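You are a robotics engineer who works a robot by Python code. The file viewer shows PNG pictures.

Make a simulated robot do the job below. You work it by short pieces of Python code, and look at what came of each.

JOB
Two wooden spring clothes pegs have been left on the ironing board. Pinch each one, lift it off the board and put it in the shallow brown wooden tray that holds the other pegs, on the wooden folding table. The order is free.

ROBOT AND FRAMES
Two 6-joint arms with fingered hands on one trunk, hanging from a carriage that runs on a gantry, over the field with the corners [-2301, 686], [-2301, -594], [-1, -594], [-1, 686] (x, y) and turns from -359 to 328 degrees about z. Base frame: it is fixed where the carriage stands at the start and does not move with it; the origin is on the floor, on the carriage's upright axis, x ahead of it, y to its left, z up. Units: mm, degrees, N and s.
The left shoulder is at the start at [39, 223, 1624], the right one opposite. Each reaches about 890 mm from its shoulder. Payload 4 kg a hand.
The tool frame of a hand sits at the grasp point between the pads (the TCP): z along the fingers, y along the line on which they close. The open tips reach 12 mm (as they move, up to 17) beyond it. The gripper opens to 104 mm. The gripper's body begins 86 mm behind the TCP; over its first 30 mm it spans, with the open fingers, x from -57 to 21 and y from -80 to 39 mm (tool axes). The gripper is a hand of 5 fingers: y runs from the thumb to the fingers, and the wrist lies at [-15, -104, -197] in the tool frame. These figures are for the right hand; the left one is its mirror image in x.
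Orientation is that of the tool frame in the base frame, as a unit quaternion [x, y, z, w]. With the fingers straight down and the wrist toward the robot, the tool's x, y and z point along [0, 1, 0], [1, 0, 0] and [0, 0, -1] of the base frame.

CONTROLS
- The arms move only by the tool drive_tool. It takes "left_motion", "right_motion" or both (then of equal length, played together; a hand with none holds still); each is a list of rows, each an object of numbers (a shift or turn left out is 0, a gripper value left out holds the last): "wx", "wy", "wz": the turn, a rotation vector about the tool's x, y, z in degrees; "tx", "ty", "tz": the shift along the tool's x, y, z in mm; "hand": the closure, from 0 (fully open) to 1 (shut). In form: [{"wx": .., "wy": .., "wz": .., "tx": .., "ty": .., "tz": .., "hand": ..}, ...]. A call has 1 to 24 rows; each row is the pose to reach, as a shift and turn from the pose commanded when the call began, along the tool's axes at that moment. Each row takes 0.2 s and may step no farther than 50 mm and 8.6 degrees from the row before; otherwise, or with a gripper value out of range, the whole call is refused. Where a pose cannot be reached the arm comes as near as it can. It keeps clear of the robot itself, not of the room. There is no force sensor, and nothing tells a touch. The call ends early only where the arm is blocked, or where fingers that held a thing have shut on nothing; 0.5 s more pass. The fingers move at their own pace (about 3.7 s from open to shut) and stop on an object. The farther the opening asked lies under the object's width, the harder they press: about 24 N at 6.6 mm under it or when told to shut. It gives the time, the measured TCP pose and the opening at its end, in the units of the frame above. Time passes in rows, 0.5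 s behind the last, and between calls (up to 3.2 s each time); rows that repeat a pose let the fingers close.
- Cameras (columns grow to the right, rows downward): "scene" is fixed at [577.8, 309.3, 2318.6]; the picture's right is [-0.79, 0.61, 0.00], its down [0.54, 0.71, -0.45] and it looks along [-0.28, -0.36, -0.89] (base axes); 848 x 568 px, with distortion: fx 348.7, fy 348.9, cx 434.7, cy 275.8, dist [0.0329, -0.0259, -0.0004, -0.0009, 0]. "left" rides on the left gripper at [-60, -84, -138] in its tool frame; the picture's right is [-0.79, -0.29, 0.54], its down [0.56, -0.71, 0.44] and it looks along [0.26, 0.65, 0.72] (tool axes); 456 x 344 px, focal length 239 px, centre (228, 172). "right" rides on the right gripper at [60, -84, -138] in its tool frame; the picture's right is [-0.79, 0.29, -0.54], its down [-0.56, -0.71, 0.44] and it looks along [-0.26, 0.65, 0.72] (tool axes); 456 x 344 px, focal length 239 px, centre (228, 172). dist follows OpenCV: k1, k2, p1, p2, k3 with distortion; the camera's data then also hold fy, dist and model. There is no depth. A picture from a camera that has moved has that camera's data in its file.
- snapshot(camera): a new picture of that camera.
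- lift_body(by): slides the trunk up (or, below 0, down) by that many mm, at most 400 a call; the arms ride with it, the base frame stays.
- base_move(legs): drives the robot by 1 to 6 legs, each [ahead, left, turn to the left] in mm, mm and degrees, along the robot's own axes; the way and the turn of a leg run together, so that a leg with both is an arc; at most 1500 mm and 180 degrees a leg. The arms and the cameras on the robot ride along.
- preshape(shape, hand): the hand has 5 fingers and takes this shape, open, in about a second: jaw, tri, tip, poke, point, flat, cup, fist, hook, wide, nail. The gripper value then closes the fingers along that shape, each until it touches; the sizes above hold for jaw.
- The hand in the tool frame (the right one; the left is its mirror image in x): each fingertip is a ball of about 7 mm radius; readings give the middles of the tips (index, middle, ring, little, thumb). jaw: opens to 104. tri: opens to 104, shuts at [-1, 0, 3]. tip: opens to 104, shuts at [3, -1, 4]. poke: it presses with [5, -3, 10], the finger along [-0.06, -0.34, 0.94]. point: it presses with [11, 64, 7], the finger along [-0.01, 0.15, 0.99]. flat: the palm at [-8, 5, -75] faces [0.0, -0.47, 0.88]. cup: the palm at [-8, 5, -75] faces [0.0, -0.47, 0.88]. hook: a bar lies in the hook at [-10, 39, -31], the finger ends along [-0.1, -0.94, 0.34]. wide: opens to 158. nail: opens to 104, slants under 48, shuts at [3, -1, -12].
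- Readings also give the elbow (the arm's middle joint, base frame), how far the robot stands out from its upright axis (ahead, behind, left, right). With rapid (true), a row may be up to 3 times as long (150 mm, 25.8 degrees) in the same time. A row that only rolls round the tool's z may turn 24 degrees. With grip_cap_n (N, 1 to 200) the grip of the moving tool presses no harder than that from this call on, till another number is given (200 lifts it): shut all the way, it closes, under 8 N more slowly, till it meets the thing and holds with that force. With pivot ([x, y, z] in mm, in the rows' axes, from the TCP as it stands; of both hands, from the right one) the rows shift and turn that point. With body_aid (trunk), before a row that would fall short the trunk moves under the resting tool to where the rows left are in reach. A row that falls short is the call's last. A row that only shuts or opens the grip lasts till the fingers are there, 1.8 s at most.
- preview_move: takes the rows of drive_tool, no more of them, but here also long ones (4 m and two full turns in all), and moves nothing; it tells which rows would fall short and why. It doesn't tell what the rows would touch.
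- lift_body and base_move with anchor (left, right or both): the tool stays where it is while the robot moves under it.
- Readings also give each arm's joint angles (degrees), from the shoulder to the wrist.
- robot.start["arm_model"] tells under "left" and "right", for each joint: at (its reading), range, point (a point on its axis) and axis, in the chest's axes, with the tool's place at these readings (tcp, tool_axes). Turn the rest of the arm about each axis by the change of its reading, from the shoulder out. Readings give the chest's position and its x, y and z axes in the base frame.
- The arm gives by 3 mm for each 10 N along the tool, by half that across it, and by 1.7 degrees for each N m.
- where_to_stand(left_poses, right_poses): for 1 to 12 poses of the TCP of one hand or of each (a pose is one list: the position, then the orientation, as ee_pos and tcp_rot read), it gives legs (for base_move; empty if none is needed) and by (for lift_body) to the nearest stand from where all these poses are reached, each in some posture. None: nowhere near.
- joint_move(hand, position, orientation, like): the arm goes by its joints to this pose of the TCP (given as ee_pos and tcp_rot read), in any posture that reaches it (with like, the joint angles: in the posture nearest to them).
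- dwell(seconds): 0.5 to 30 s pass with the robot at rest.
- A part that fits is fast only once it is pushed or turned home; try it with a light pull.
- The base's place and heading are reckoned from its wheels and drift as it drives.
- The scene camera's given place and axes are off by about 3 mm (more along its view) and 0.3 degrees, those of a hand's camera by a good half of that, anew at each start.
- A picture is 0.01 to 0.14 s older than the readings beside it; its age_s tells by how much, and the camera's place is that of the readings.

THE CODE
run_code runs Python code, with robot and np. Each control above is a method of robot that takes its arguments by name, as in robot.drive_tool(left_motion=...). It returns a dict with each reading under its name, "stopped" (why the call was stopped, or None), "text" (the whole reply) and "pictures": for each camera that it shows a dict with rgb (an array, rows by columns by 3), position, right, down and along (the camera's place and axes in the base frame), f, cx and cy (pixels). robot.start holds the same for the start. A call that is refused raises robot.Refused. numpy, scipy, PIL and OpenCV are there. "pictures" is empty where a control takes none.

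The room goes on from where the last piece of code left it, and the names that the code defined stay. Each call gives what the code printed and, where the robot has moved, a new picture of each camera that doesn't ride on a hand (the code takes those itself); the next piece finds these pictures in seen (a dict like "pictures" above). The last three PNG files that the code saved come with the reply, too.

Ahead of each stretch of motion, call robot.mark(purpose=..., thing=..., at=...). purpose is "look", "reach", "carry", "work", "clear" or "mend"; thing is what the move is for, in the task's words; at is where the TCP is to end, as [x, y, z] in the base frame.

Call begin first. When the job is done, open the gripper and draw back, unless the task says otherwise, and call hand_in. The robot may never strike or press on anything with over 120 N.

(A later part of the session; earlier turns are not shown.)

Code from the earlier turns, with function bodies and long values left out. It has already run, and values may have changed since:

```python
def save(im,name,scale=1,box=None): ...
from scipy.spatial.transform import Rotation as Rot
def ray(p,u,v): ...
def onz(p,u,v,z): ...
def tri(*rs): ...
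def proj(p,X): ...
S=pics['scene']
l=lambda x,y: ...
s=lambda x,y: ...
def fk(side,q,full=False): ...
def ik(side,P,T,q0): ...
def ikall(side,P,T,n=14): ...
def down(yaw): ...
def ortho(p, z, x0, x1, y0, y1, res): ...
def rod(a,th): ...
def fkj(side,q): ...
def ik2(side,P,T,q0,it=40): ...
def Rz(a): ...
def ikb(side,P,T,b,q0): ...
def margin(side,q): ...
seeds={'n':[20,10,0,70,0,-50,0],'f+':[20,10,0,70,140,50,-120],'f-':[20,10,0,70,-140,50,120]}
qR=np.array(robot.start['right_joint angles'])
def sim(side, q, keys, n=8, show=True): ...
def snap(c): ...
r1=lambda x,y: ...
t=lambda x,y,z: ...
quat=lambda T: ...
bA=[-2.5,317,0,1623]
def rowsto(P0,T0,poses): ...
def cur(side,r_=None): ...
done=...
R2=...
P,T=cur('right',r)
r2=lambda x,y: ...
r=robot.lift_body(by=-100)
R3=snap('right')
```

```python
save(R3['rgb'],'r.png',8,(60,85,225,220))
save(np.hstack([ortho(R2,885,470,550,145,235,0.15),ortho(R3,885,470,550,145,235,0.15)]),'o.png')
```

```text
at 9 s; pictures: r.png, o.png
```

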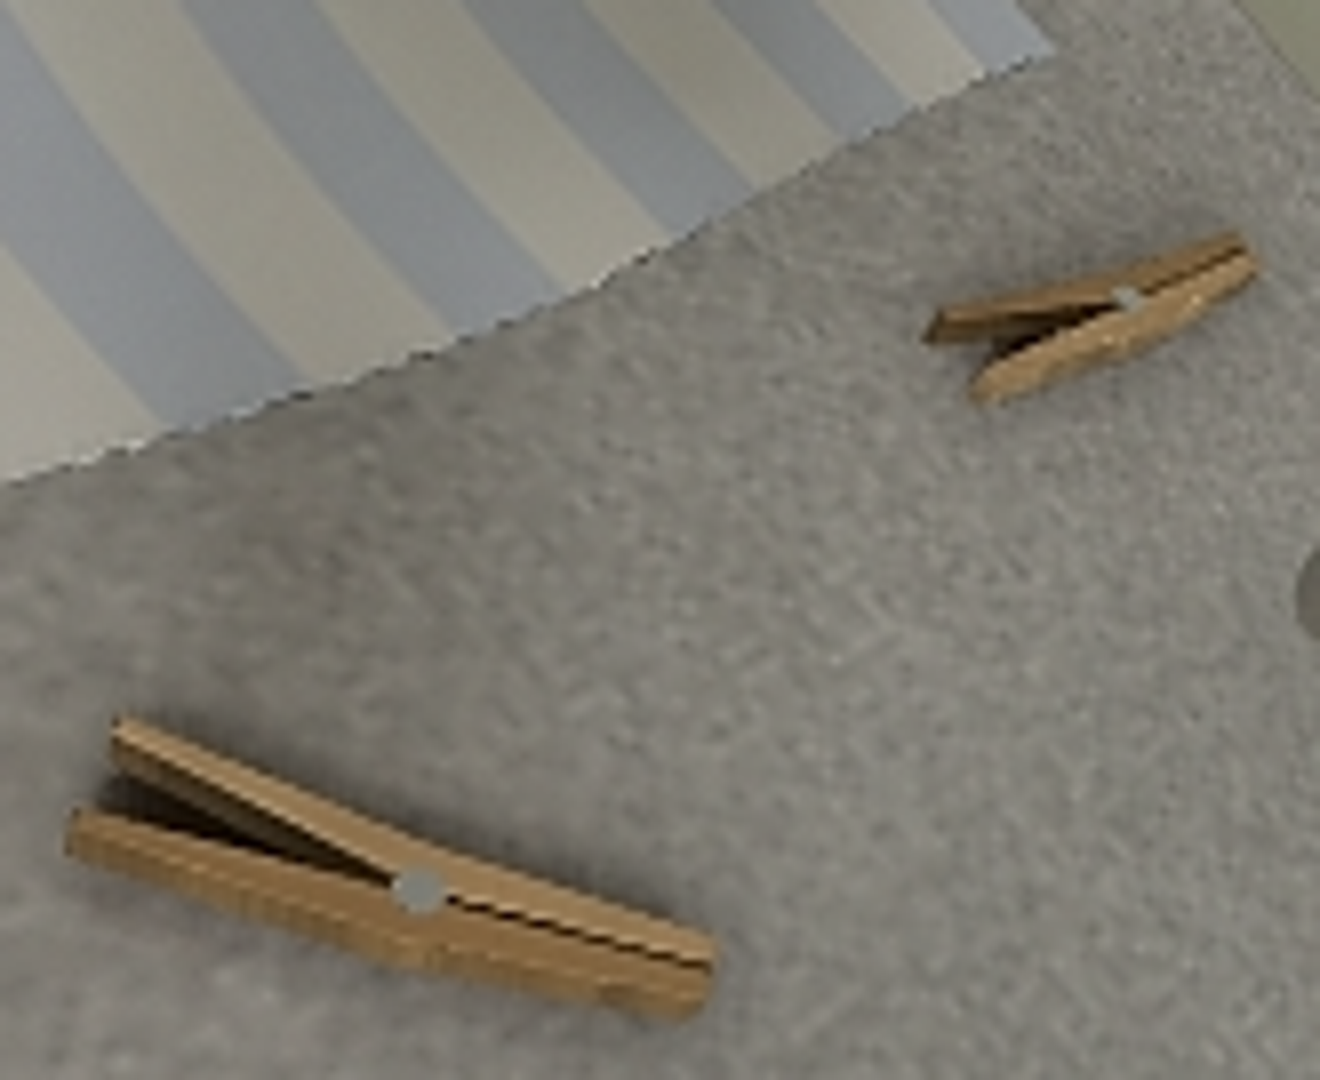

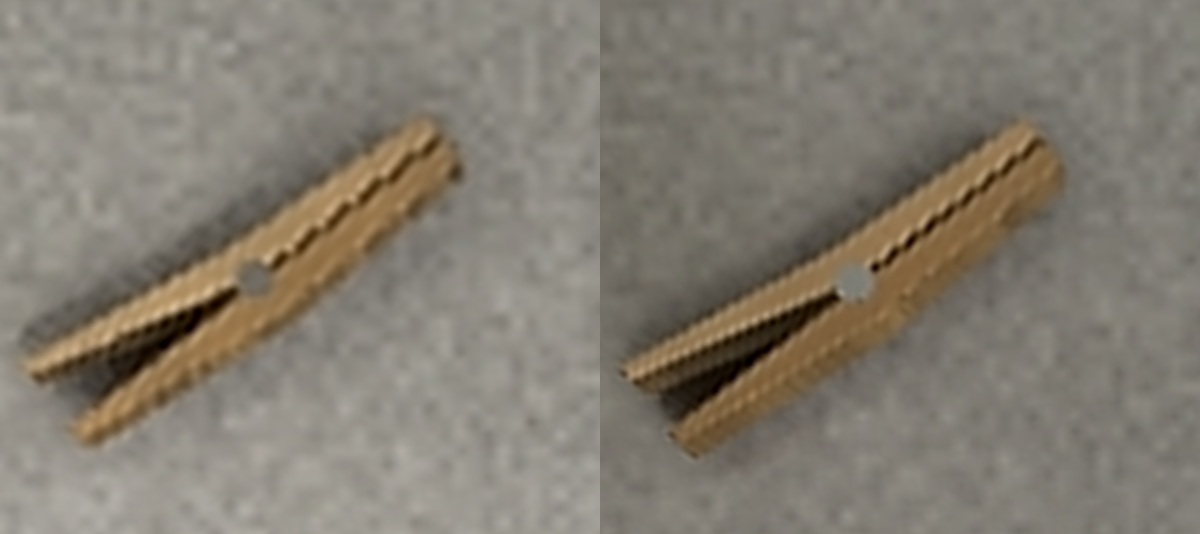

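```python
r3=lambda x,y:ray(R3,60+x/8,85+y/8)
print('A spring',tri(r2(331,835),r3(418,890)),'B',tri(r1(508,570),r2(948,288),r3(1127,297)),'cloth',tri(r1(238,122),r2(905,62),r3(1055,52)))
from scipy.spatial.transform import Slerp
def line(P0,T0,P1,T1,n,hand=None,ease=True):
    sl=Slerp([0,1],Rot.from_matrix([T0,T1]));out=[]
    for i in range(1,n+1):
        u=i/n
        if ease:u=0.5-0.5*np.cos(np.pi*u)
        out.append((np.array(P0)*(1-u)+np.array(P1)*u,sl(u).as_matrix(),hand))
    return out
def show(r,side):
    print('stopped',r['stopped'],'pos',r[side+'_ee_pos'],'open',r[side+'_opening'],'tips',r[side+'_fingertips'][0],r[side+'_fingertips'][4],'q',r[side+'_joint angles'],'chest',r['chest position'])
    P,T=cur(side,r);a=P+T@r[side+'_fingertips'][0];b=P+T@r[side+'_fingertips'][4]
    print('  index',a,'thumb',b,'mid',(a+b)/2,'line',round(np.degrees(np.arctan2(*(a-b)[[1,0]])),1),'yaw',round(np.degrees(np.arctan2(T[1,1],T[0,1])),1))
P,T=cur('right',r)
T1=down(26);P1=np.array([507.9,196.9,905])-T1@[3,-1,0]
rows=rowsto(P,T,line(P,T,P1,T1,12,0.74))
pv=robot.preview_move(right_motion=rows)['text'];print(pv[:200])
if 'every row is in reach' in pv:
    robot.mark(purpose='reach',thing='near clothes peg on the ironing board',at=[float(x) for x in P1])
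    r=robot.drive_tool(right_motion=rows);show(r,'right')
    R4=snap('right');save(R4['rgb'],'r.png',2.5)
```

```text
A spring (array([509.7, 198.1, 879.1]), [0.1, 0.1]) B (array([668.2, 220.4, 884.8]), [1.6, 1.1, 0.6]) cloth (array([706. , 272.4, 876.1]), [1.3, 0.7, 0.7])
right hand would fall short: row 10, 11, 12 (row 10: the arm would meet the robot's body; short by 10.0 mm and 1.0 degrees; another posture of the arm reaches the last pose; with body_aid the robot lo
at 9 s; pictures: scene
```

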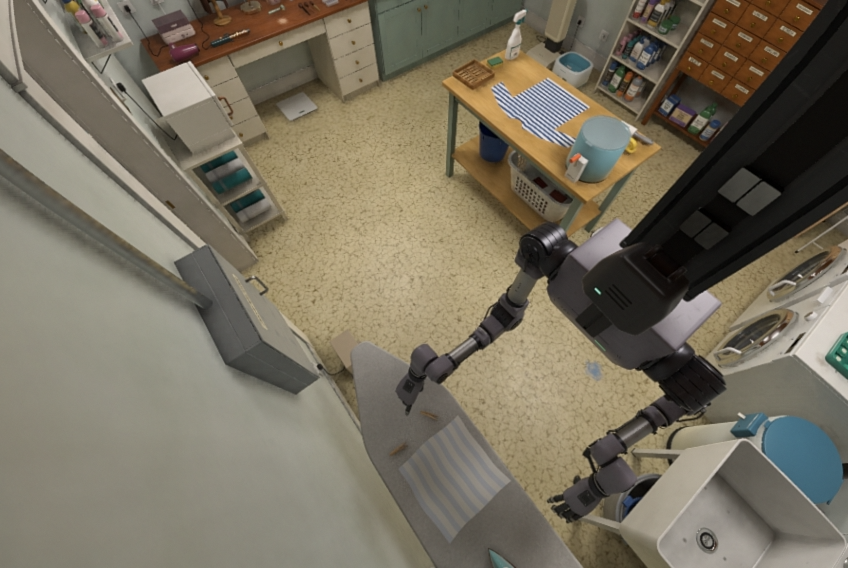

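```python
robot.mark(purpose='reach',thing='near clothes peg on the ironing board',at=[float(x) for x in P1])
r=robot.base_move(legs=[[0,0,7]]);show(r,'right')
R4=snap('right');save(R4['rgb'],'r0.png',2)
P,T=cur('right',r)
rows=rowsto(P,T,line(P,T,P1,T1,12,0.74))
pv=robot.preview_move(right_motion=rows+rowsto(P,T,[(P1-[0,0,45],down(22)),(P1+[0,0,60],down(22))]))['text'];print(pv[:200])
if 'every row is in reach' in pv:
    r=robot.drive_tool(right_motion=rows);show(r,'right')
    R5=snap('right');save(R5['rgb'],'r.png',2.5)
```

```text
stopped None pos [540.3, 184.7, 979.7] open 99.0 tips [10.4, 56.8, 2.4] [-0.6, -60.5, 1.8] q [7.9, -5.5, 0.0, 88.2, 8.0, -61.7, -22.7] chest [-1.5, 317.7, 1523.7]
  index [586.1 219.9 977.2] thumb [486.7 156.5 978.1] mid [536.4 188.2 977.6] line 32.5 yaw 27.2
every row is in reach
right fingertips at the last pose, as now bent (base frame): [[559.0, 227.0, 962.0], [510.0, 184.0, 1012.0], [513.0, 168.0, 1020.0], [516.0, 153.0, 1027.0], [454.0, 173.0, 963.0]
stopped None pos [510.0, 194.9, 905.5] open 27.6 tips [8.1, 20.2, -12.9] [1.1, -22.4, -13.2] q [4.5, -6.7, 0.0, 78.3, 7.5, -48.5, -23.9] chest [-1.6, 317.8, 1523.7]
  index [524.6 211.1 918.3] thumb [489.5 186.  918.8] mid [507.1 198.6 918.6] line 35.6 yaw 26.2
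at 13 s; pictures: scene, r0.png, r.png
```

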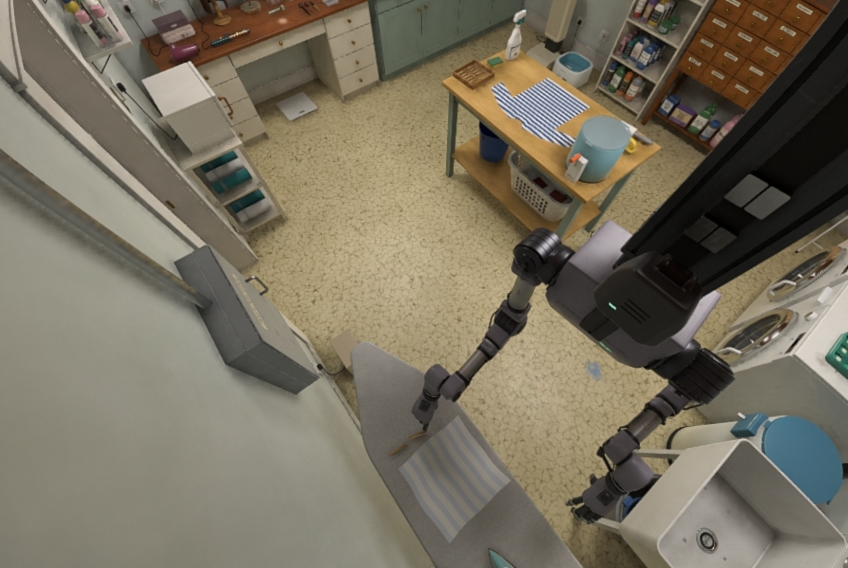

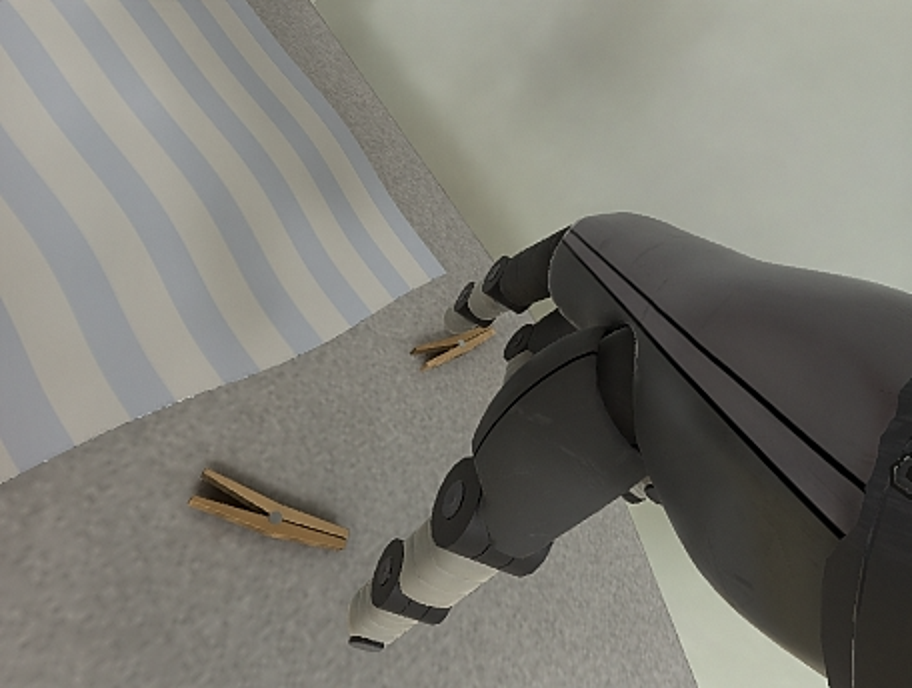

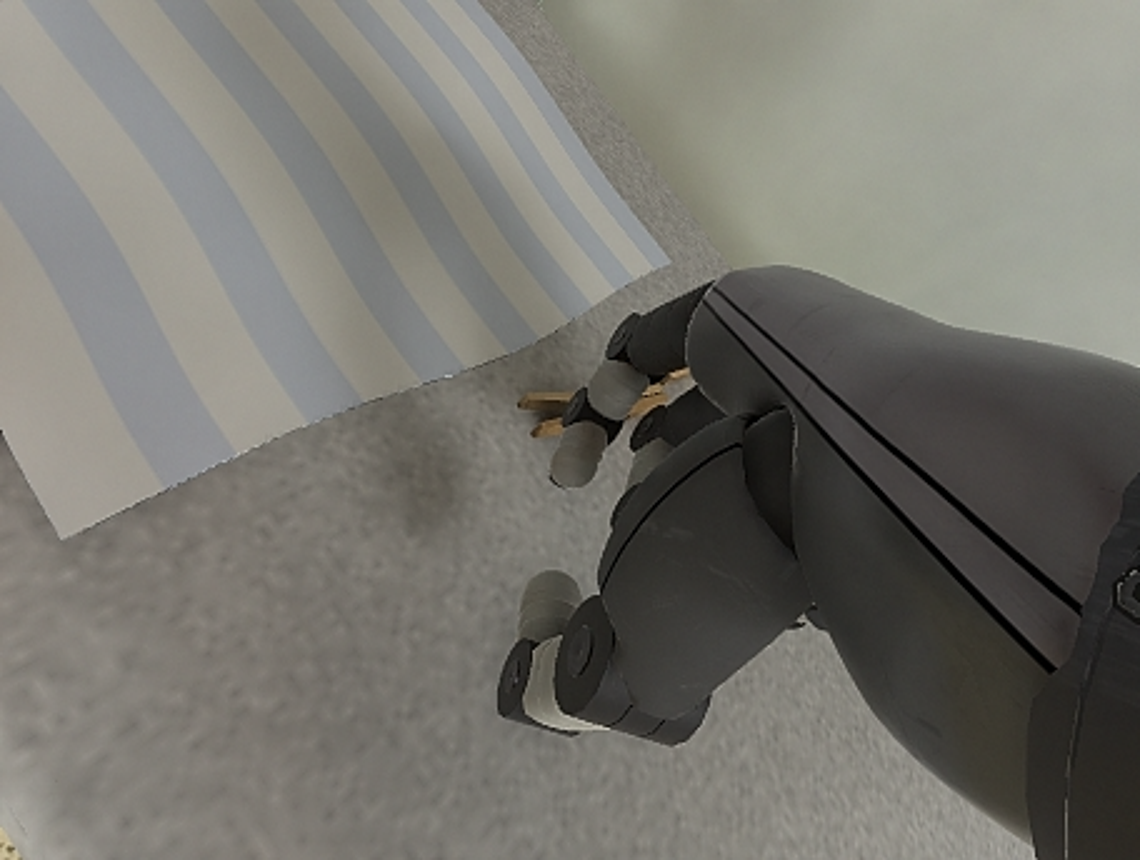

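```python
S5=snap('scene');R5b=snap('right');L5=snap('left')
print(proj(R5,[[508,197,885],[668,220,885]])*2.5)
print({k:v for k,v in R5.items() if k!='rgb'})
save(np.hstack([S['rgb'][395:475,380:460],S5['rgb'][395:475,380:460]]),'s.png',9)
save(R5b['rgb'],'r.png',9,(180,100,320,210))
save(L5['rgb'],'l.png',2.5)
print(r['text'])
```

```text
[[514.9 568.7]
 [707.4 351.6]]
{'position': array([ 408.8,  211.8, 1044.5]), 'right': array([ 0.6, -0.6,  0.5]), 'down': array([-0.4, -0.8, -0.4]), 'along': array([ 0.7,  0.1, -0.7]), 'f': 239.2, 'cx': 228.0, 'cy': 172.0, 'age_s': 0.052}
clock: 12.6
left_ee_pos: [262.7, 683.0, 1008.1]
left_tcp_rot: [0.662, 0.749, 0.0, 0.0]
left_opening: 103.9
left_shape: jaw
left_fingertips: [[-11.1, 58.0, 3.3], [10.2, 59.0, 3.0], [31.4, 59.2, -0.2], [55.1, 54.6, -17.8], [0.6, -58.8, 2.0]]
left_joint angles: [-33.1, 17.7, 0.0, 123.2, 7.5, -52.4, 12.1]
left_elbow: [-153.5, 628.2, 1230.7]
right_ee_pos: [510.0, 194.9, 905.5]
right_tcp_rot: [0.528, 0.849, -0.002, -0.002]
right_opening: 27.6
right_shape: nail
right_fingertips: [[8.1, 20.2, -12.9], [-10.9, -4.3, -47.8], [-26.2, -6.9, -55.2], [-42.1, -10.5, -61.6], [1.1, -22.4, -13.2]]
right_joint angles: [4.5, -6.7, 0.0, 78.3, 7.5, -48.5, -23.9]
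right_elbow: [117.8, 148.7, 1185.9]
right joints allow a turn about the tool's z of: [20.0, -90.0]
trunk travel left (down, up): [-697.0, 103.0]
robot x, y, heading: [-2.6, 318.9, 6.8]
stands out: [549.0, 181.0, 393.0, 285.0]
chest position: [-1.6, 317.8, 1523.7]
chest axes: [[0.9926, 0.1217, 0.0], [-0.1217, 0.9926, 0.0], [0.0001, 0.0, 1.0]]
at 13 s; pictures: s.png, r.png, l.png
```

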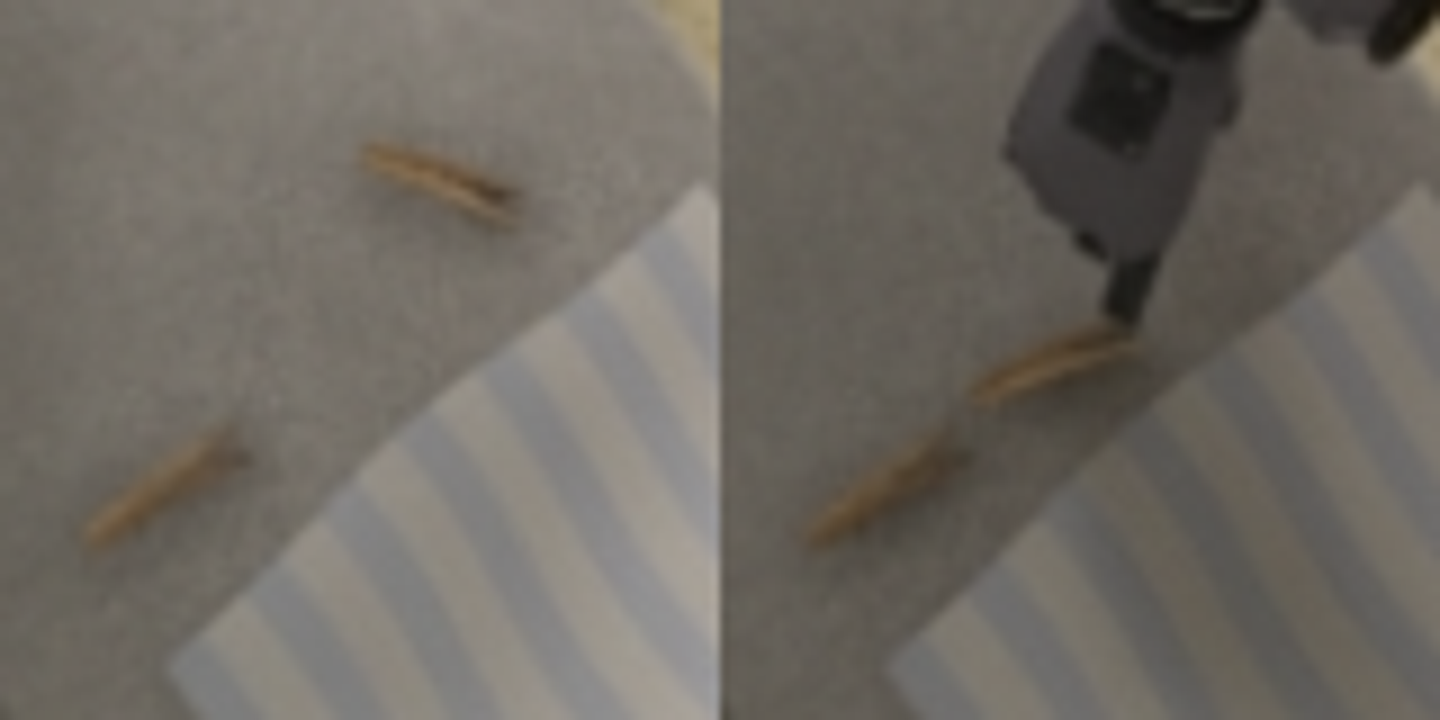

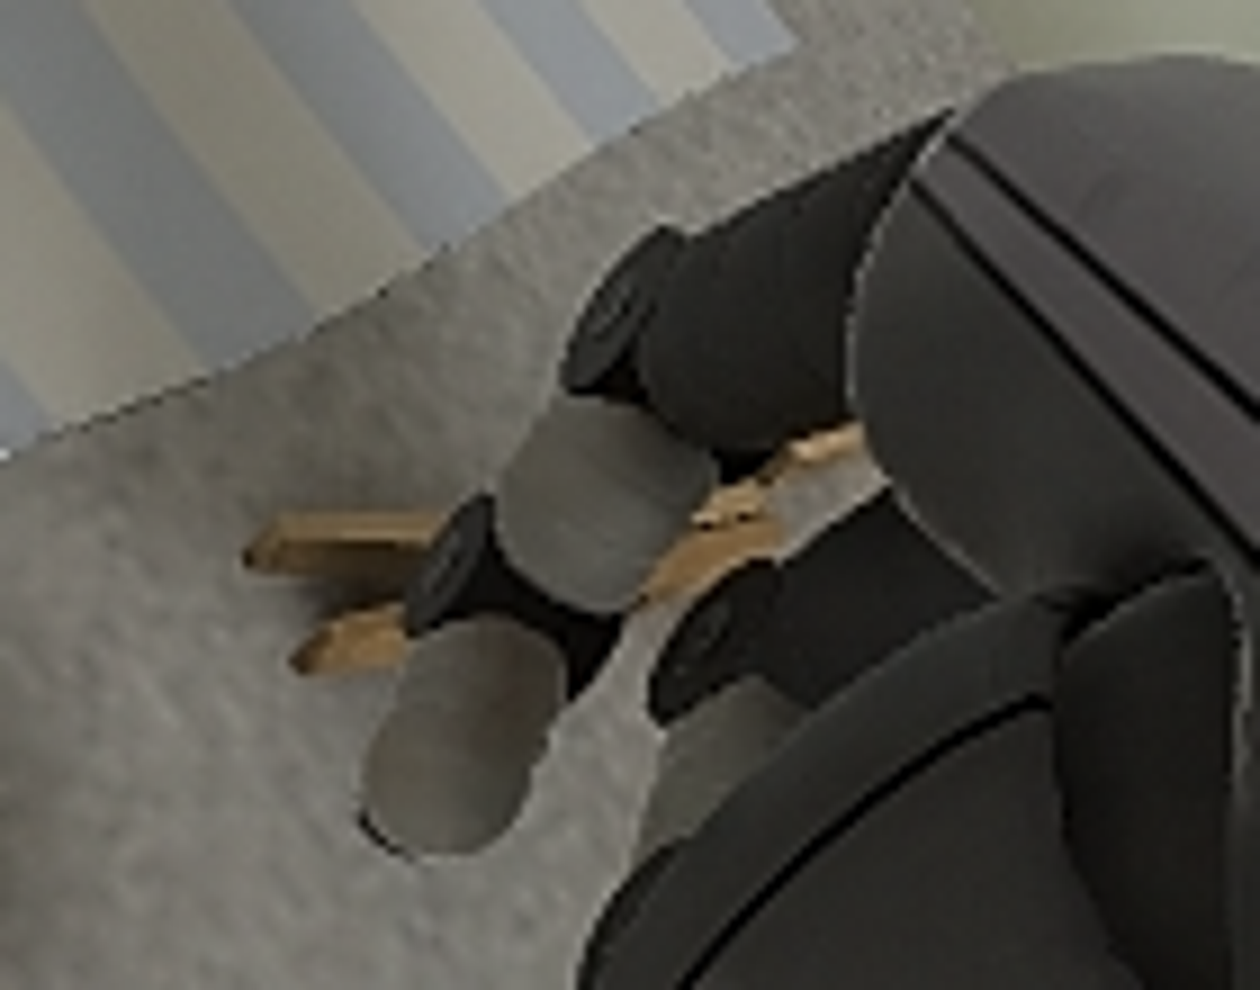

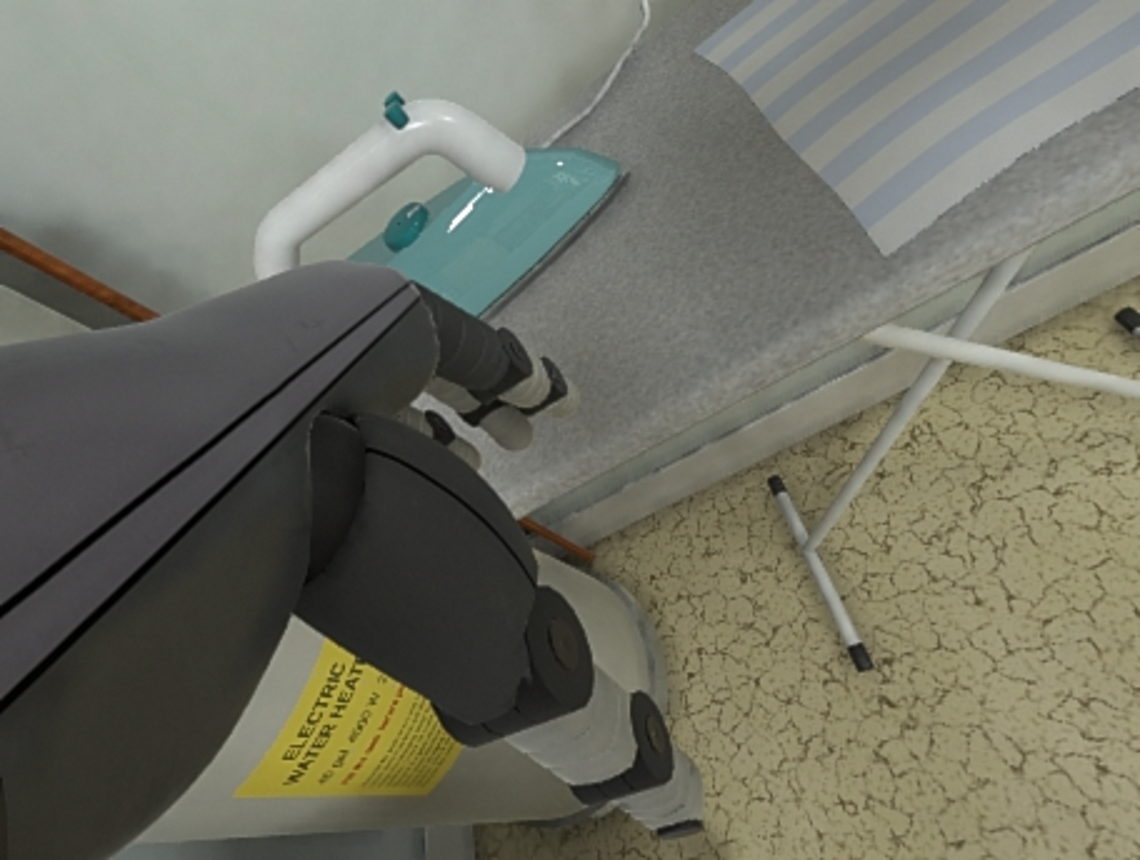

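```python
save(R4['rgb'],'r4.png',10,(88,225,180,285))
r5=lambda x,y,z:onz(R5b,180+x/9,100+y/9,z)
print('cloth corner far',tri(r1(238,122),r2(905,62),r3(1055,52),ray(R5b,180+800/9,100+42/9)))
print('cloth corner near',onz(R5,63/2.5,540/2.5,875), onz(S,380+938/12,395+243/12,875))
print('A spring before',tri(r2(331,835),r3(418,890),ray(R4,275/2,518/2)))
print('tail top',r5(280,518,884),r5(330,625,884),'tail bottom',r5(245,560,874.5),r5(293,662,874.5),'nose',r5(765,503,884),r5(780,520,884))
s5=lambda x,y:onz(S5,380+(x-720)/9,395+y/9,882)
s0=lambda x,y:onz(S,380+x/9,395+y/9,882)
print('scene A old',s0(362,153),s0(515,210),'A new',s5(975,398),s5(1135,335),'B',s5(810,540),s5(958,445),s0(88,540),s0(238,445))
save(np.hstack([ortho(S,882,470,720,150,280,0.3),ortho(S5,882,470,720,150,280,0.3),ortho(R5b,884,470,720,150,280,0.3)]),'o.png')
```

```text
cloth corner far (array([705.4, 272.2, 877.1]), [1.2, 0.8, 0.8, 0.4])
cloth corner near [422.2 265.1 875. ] [424.5 258.8 875. ]
A spring before (array([509.3, 197.9, 879.8]), [0.3, 0.2, 0.5])
tail top [555.1 243.3 884. ] [552.3 231.3 884. ] tail bottom [556.3 243.  874.5] [553.6 231.1 874.5] nose [622.  216.9 884. ] [622.4 214.2 884. ]
scene A old [533.3 160.9 882. ] [495.4 218.6 882. ] A new [624.1 209.5 882. ] [557.8 231.1 882. ] B [707.  210.6 882. ] [639.7 219.3 882. ] [707.7 210.1 882. ] [639.7 219.3 882. ]
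at 13 s; pictures: r4.png, o.png
```

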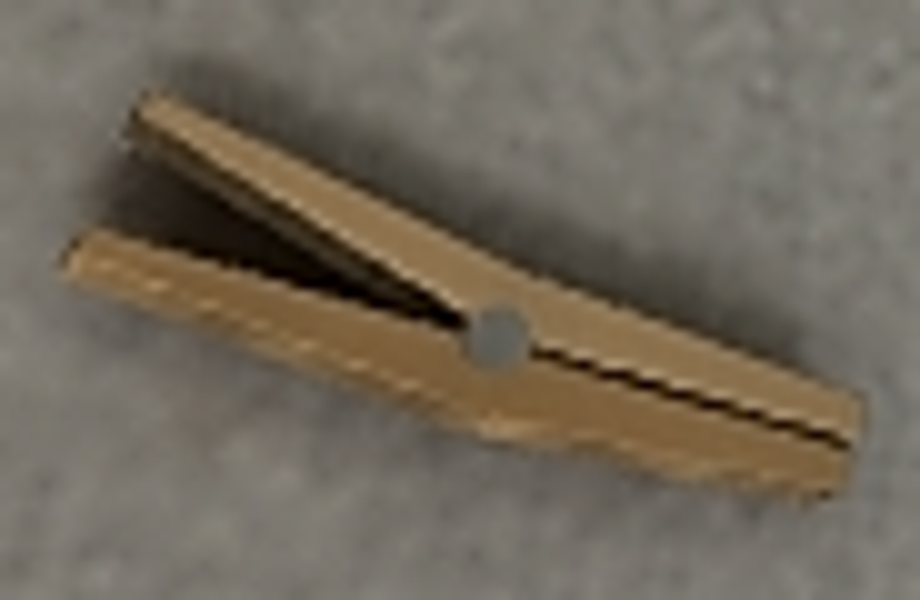

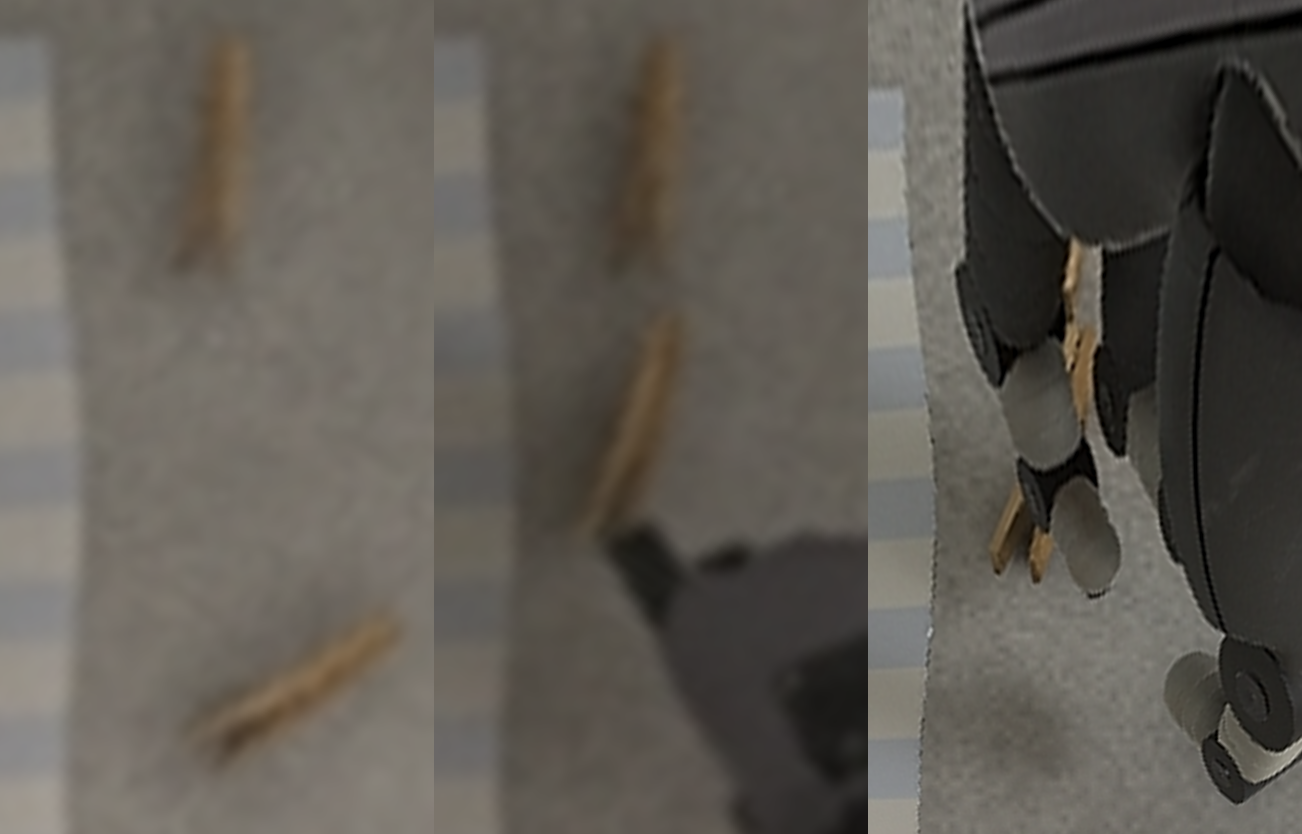

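```python
P,T=cur('right',r);q=np.array(r['right_joint angles'])
T1=down(62.5);P1=np.array([590,226,902])-T1@[4.5,-1,0]
for z in [1523,1490,1460,1440]:
    b=[-1.6,317.8,7,z];print(z)
    sim('right',q,[(P,26,[-1.6,317.8,7,1523]),(P,26,b),(P1,62.5,b),(P1-[0,0,40],62.5,b)])
    dz=np.array([0,0,1523.7-z])
    print(robot.preview_move(right_motion=rowsto(P,T,[(P+dz,T),(P1+dz,T1),(P1+dz-[0,0,40],T1),(P1+dz+[0,0,40],T1)]))['text'][:150])
```

```text
1523
   [510.  194.9 905.5] 26 [-1.6, 317.8, 7, 1523] [  4.4  -6.8   0.   78.7   7.4 -48.4 -23.8] err 0.0 margin 16
   [594.5 224.8 902. ] 62.5 [-1.6, 317.8, 7, 1523] [ 33.9  -1.3   0.   39.1  35.4 -55.3 -71. ] err 0.1 margin 17
   [594.5 224.8 862. ] 62.5 [-1.6, 317.8, 7, 1523] [ 39.8  -1.    0.   22.   39.7 -46.1 -78.5] err 21.4 margin -6
right hand would fall short: row 3 (row 3: the arm is stretched; short by 20.0 mm and 0.0 degrees; another posture of the arm reaches the last pose; w
1490
   [510.  194.9 905.5] 26 [-1.6, 317.8, 7, 1490] [  3.3  -7.4   0.   85.9   6.1 -54.5 -22.9] err 0.1 margin 16
   [594.5 224.8 902. ] 62.5 [-1.6, 317.8, 7, 1490] [ 29.4  -1.6   0.   52.7  31.9 -63.  -64.9] err 0.0 margin 17
   [594.5 224.8 862. ] 62.5 [-1.6, 317.8, 7, 1490] [ 35.6  -1.2   0.   34.6  36.6 -53.2 -73. ] err 0.2 margin 20
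every row is in reach
right fingertips at the last pose, as now bent (base frame): [[596.0, 246.0, 988.0], [601.0, 216.0, 1023.0], [614.0, 206.0, 1031
1460
   [510.  194.9 905.5] 26 [-1.6, 317.8, 7, 1460] [  2.9  -8.1   0.   91.8   5.1 -60.  -22.3] err 0.2 margin 15
   [594.5 224.8 902. ] 62.5 [-1.6, 317.8, 7, 1460] [ 27.4  -1.8   0.   61.4  30.2 -68.7 -61.1] err 0.0 margin 16
   [594.5 224.8 862. ] 62.5 [-1.6, 317.8, 7, 1460] [ 30.4  -1.6   0.   49.3  32.7 -60.9 -66.4] err 0.1 margin 21
every row is in reach
right fingertips at the last pose, as now bent (base frame): [[596.0, 246.0, 1018.0], [601.0, 216.0, 1053.0], [614.0, 206.0, 106
1440
   [510.  194.9 905.5] 26 [-1.6, 317.8, 7, 1440] [  2.9  -8.6   0.   95.5   4.5 -63.6 -22. ] err 0.2 margin 14
   [594.5 224.8 902. ] 62.5 [-1.6, 317.8, 7, 1440] [ 26.6  -2.    0.   66.3  29.3 -72.1 -58.9] err 0.0 margin 16
   [594.5 224.8 862. ] 62.5 [-1.6, 317.8, 7, 1440] [ 28.6  -1.7   0.   55.9  31.2 -64.9 -63.5] err 0.1 margin 21
every row is in reach
right fingertips at the last pose, as now bent (base frame): [[596.0, 246.0, 1038.0], [601.0, 216.0, 1073.0], [613.0, 206.0, 108
at 13 s; pictures: scene
```

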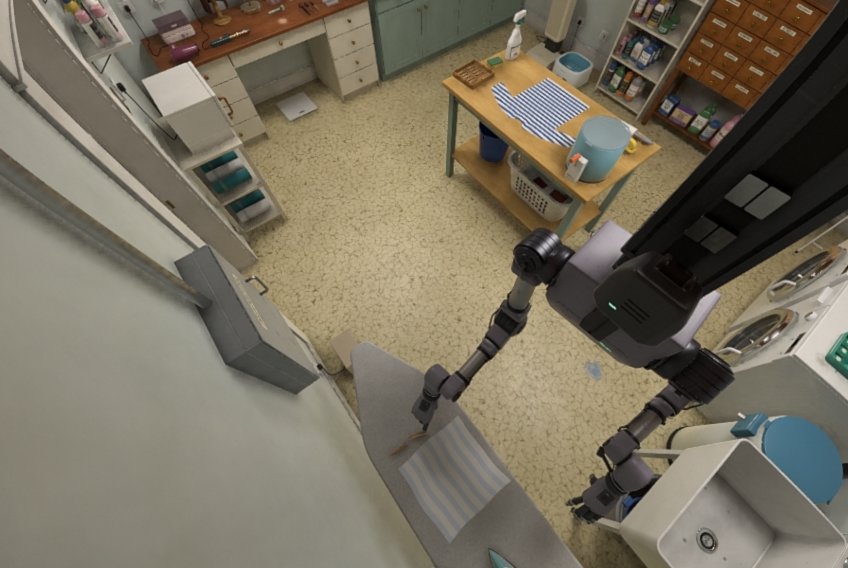

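```python
P1[2]=903
robot.mark(purpose='reach',thing='near clothes peg on the ironing board, at its new place',at=[float(x) for x in P1])
r=robot.lift_body(by=-65,anchor='right');show(r,'right')
P,T=cur('right',r)
r=robot.drive_tool(right_motion=rowsto(P,T,line(P,T,P1,T1,8)));show(r,'right')
R6=snap('right');save(R6['rgb'],'r.png',2.5)
save(R6['rgb'],'r2.png',8,(140,160,290,290))
```

```text
stopped None pos [509.1, 195.8, 906.1] open 27.6 tips [8.1, 20.2, -12.9] [1.1, -22.4, -13.2] q [2.9, -8.3, 0.0, 92.0, 5.0, -60.3, -22.4] chest [-0.6, 318.1, 1459.5]
  index [523.7 212.  918.9] thumb [488.6 186.9 919.4] mid [506.1 199.5 919.2] line 35.5 yaw 26.1
stopped None pos [596.1, 223.3, 904.3] open 27.6 tips [8.1, 20.2, -12.9] [1.1, -22.4, -13.2] q [27.3, -1.8, 0.0, 61.8, 29.9, -68.7, -60.7] chest [-0.6, 318.1, 1459.5]
  index [598.3 245.  917.2] thumb [584.7 204.  917.5] mid [591.5 224.5 917.3] line 71.6 yaw 62.2
at 16 s; pictures: scene, r.png, r2.png
```

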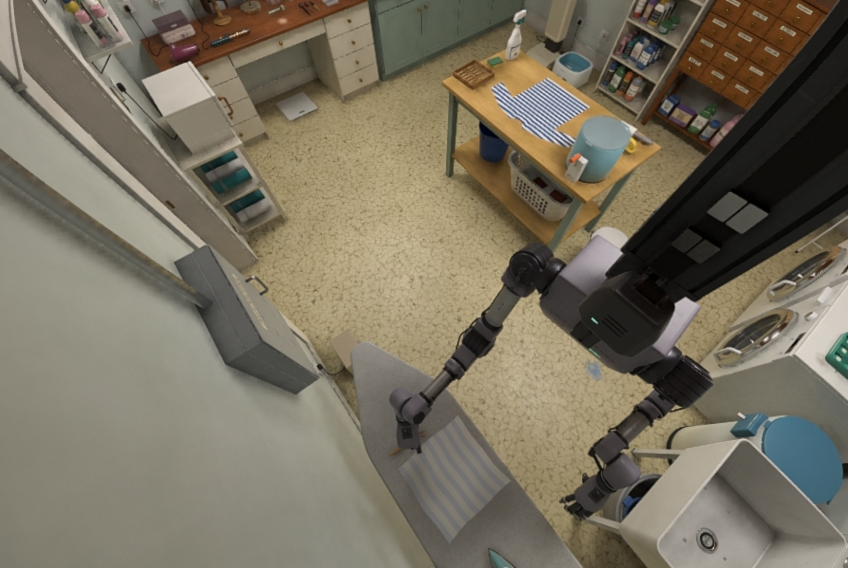

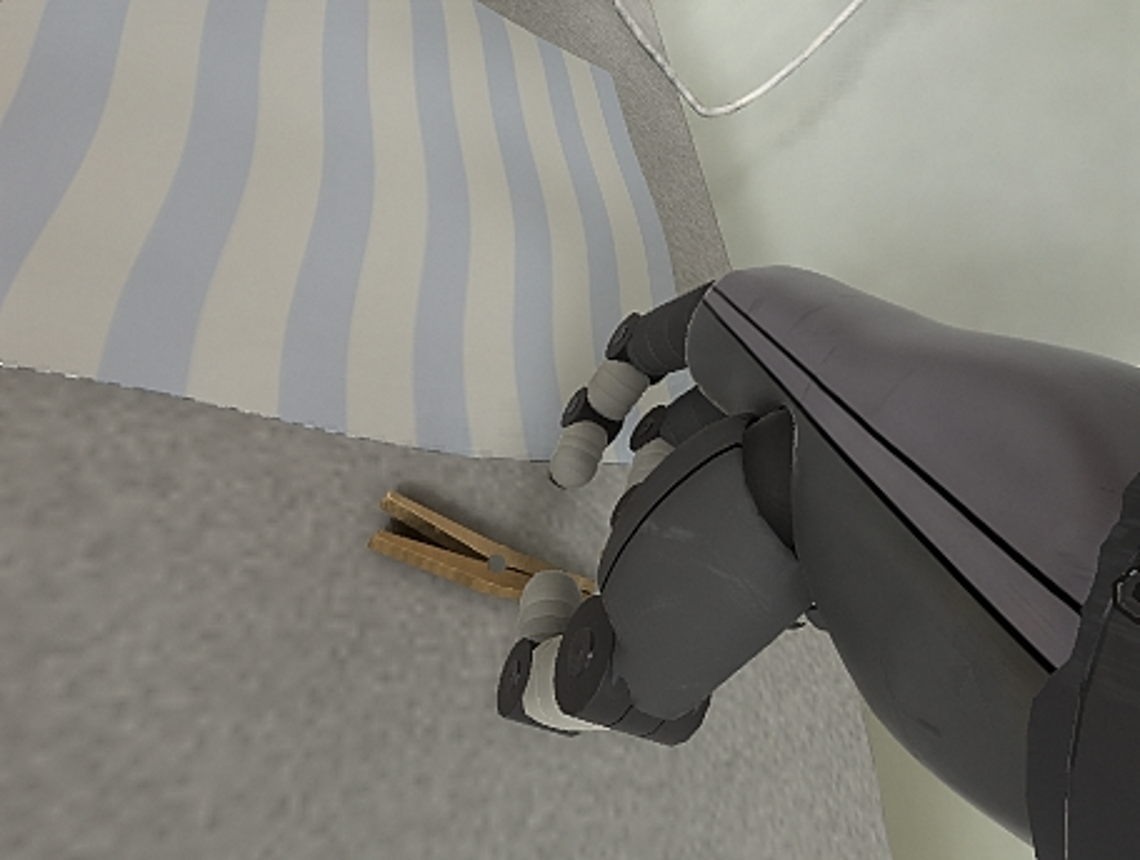

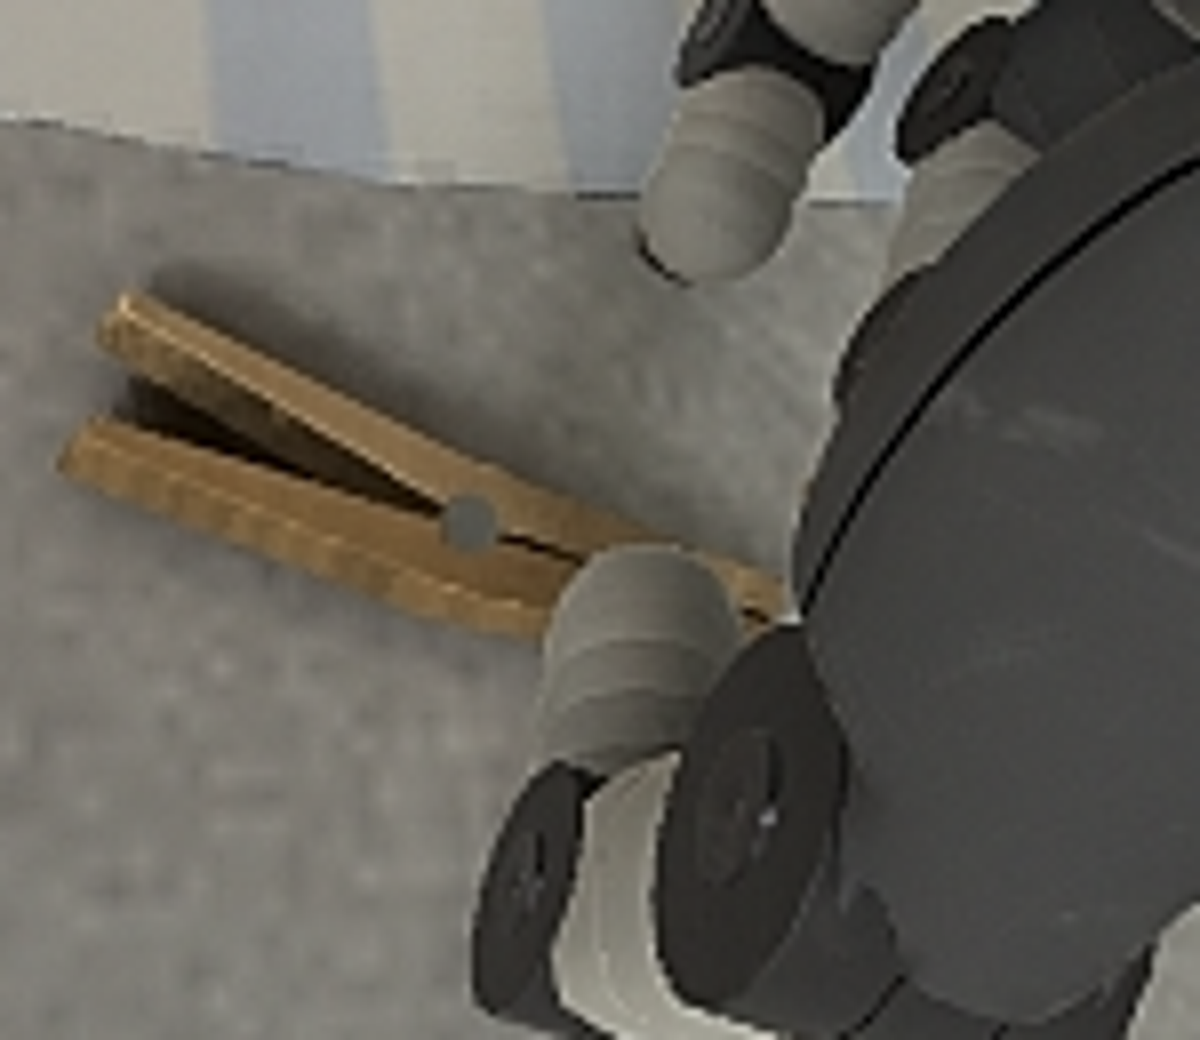

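```python
r6=lambda x,y:ray(R6,140+x/8,160+y/8)
r5=lambda x,y:ray(R5b,180+x/9,100+y/9)
print('tail1 top',tri(r6(128,297),r5(280,518)),'bottom',tri(r6(98,335),r5(245,560)))
print('tail2 top',tri(r6(90,425),r5(330,625)),'bottom',tri(r6(58,463),r5(293,662)))
P,T=cur('right',r)
tips=[P+T@r['right_fingertips'][i] for i in (0,4)]
print((proj(R6,tips)-[140,160])*8, 'cam in tool',T.T@(R6['position']-P))
for z in [880,883,886]:
    f=lambda x,y:onz(R6,140+x/8,160+y/8,z)
    sp=f(470,522);tm=(f(128,297)+f(90,425))/2;n=f(765,617)
    print(z,'spring',sp,'tailmid',tm,np.linalg.norm(sp-tm),'dir',np.degrees(np.arctan2(*(n-tm)[[1,0]])))
print('cloth far-left',tri(ray(R6,610/2.5,72/2.5),ray(R2,124/2,16/2)))
```

```text
tail1 top (array([552.6, 243. , 887. ]), [0.2, 0.2]) bottom (array([552.5, 242.4, 879. ]), [0.2, 0.2])
tail2 top (array([549.7, 231.2, 887.1]), [0.2, 0.2]) bottom (array([549.5, 230.5, 879.2]), [0.1, 0.1])
[[749.7 212.3]
 [670.4 683.7]] cam in tool [  60.6  -83.6 -137. ]
880 spring [588.4 227.  880. ] tailmid [553.4 240.  880. ] 37.323281305456476 dir -17.306083313265745
883 spring [586.8 226.1 883. ] tailmid [552.5 238.8 883. ] 36.62910992345801 dir -17.306083313265777
886 spring [585.2 225.2 886. ] tailmid [551.6 237.7 886. ] 35.93493854145942 dir -17.30608331326575
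cloth far-left (array([689.4, 548.2, 881.5]), [1.2, 1.2])
at 16 s; pictures: none, as the robot has not moved
```

```python
P,T=cur('right',r)
T1=down(61);mid=(np.array(r['right_fingertips'][0])+r['right_fingertips'][4])/2
P1=np.array([588.3,224.6,883.0])-T1@mid;print(P1)
robot.mark(purpose='reach',thing='near clothes peg on the ironing board',at=[float(x) for x in P1])
r=robot.drive_tool(right_motion=rowsto(P,T,line(P,T,P1,T1,5)));show(r,'right')
R7=snap('right');save(R7['rgb'],'r2.png',7,(140,140,310,290))
```

```text
[592.9 223.3 870. ]
stopped None pos [593.5, 225.5, 873.5] open 28.8 tips [8.5, 19.2, -12.8] [1.0, -21.8, -14.0] q [28.1, -1.8, 0.0, 54.9, 31.6, -62.6, -63.4] chest [-0.4, 317.9, 1459.7]
  index [595.3 246.3 886.5] thumb [582.  206.8 887.3] mid [588.6 226.6 886.9] line 71.4 yaw 61.0
at 18 s; pictures: scene, r2.png
```

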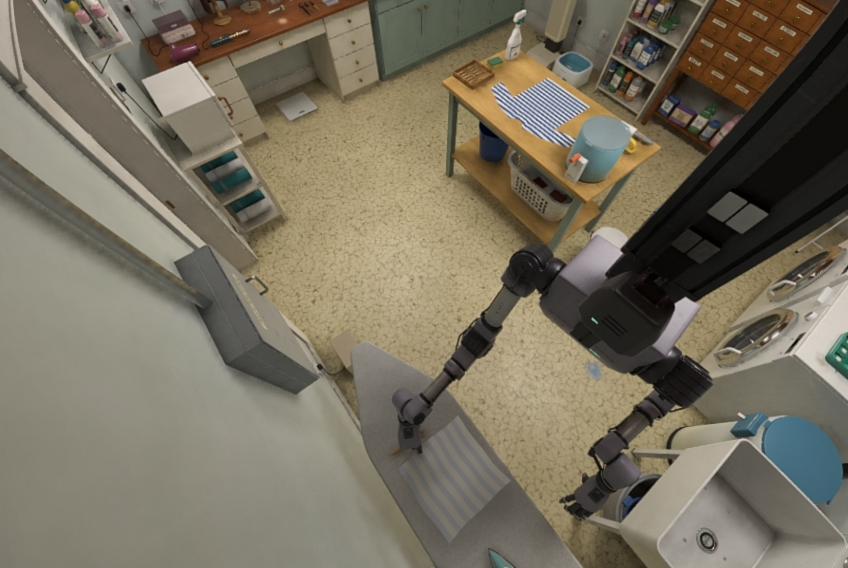

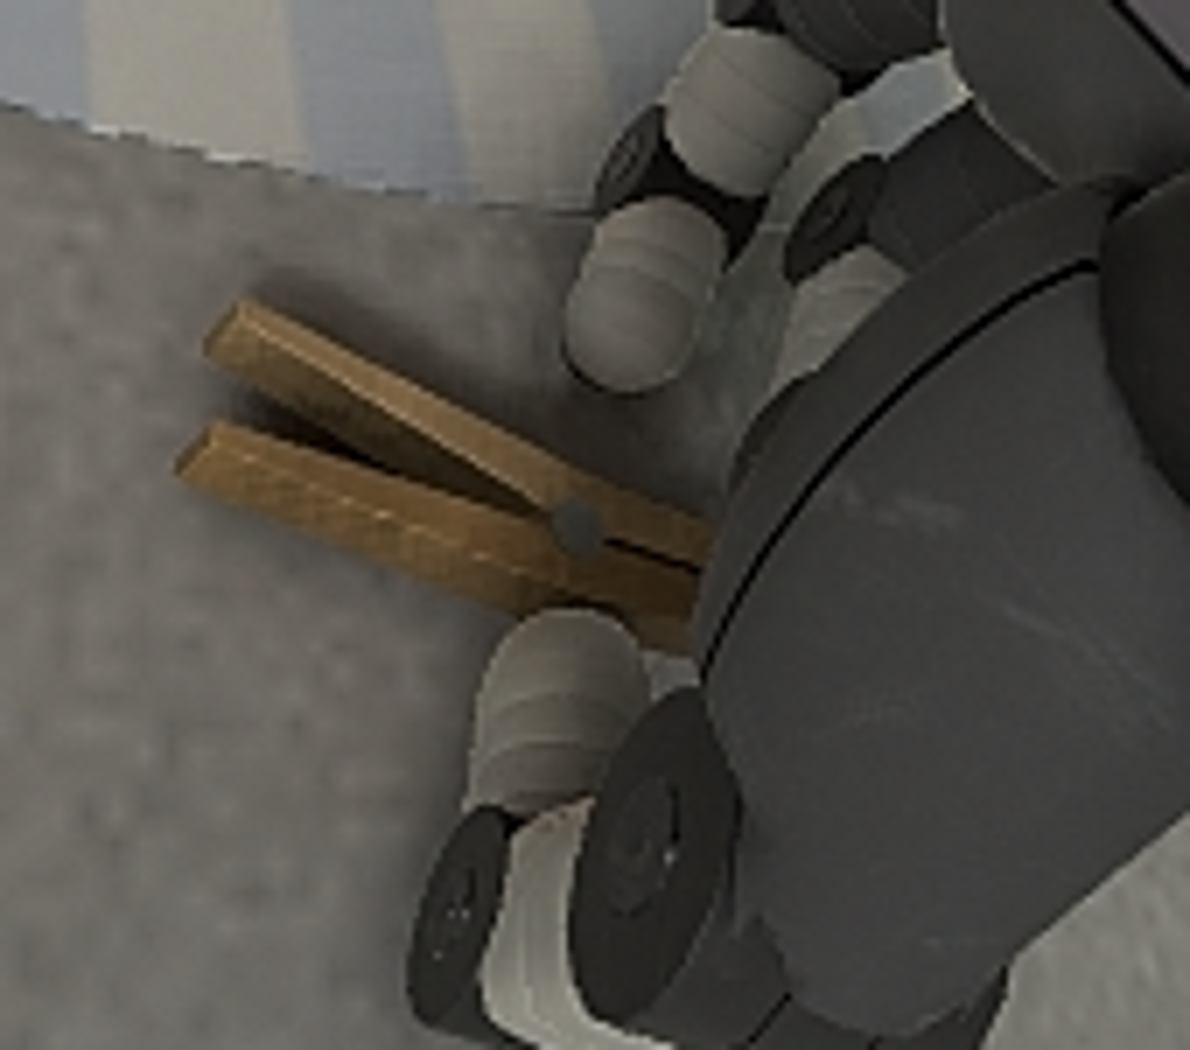

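```python
r=robot.drive_tool(right_motion=[dict(tz=-1.8,hand=1.0)]*6,grip_cap_n=5);show(r,'right')
R8=snap('right');save(R8['rgb'],'r2.png',7,(140,140,310,290))
```

```text
stopped None pos [593.8, 225.3, 873.8] open 11.8 tips [7.5, 8.3, -11.9] [0.6, -14.8, -14.1] q [28.0, -1.7, 0.0, 55.1, 31.6, -62.7, -63.3] chest [-0.3, 318.1, 1459.5]
  index [591.2 236.1 885.7] thumb [586.  212.6 887.8] mid [588.6 224.3 886.8] line 77.6 yaw 61.0
at 19 s; pictures: scene, r2.png
```

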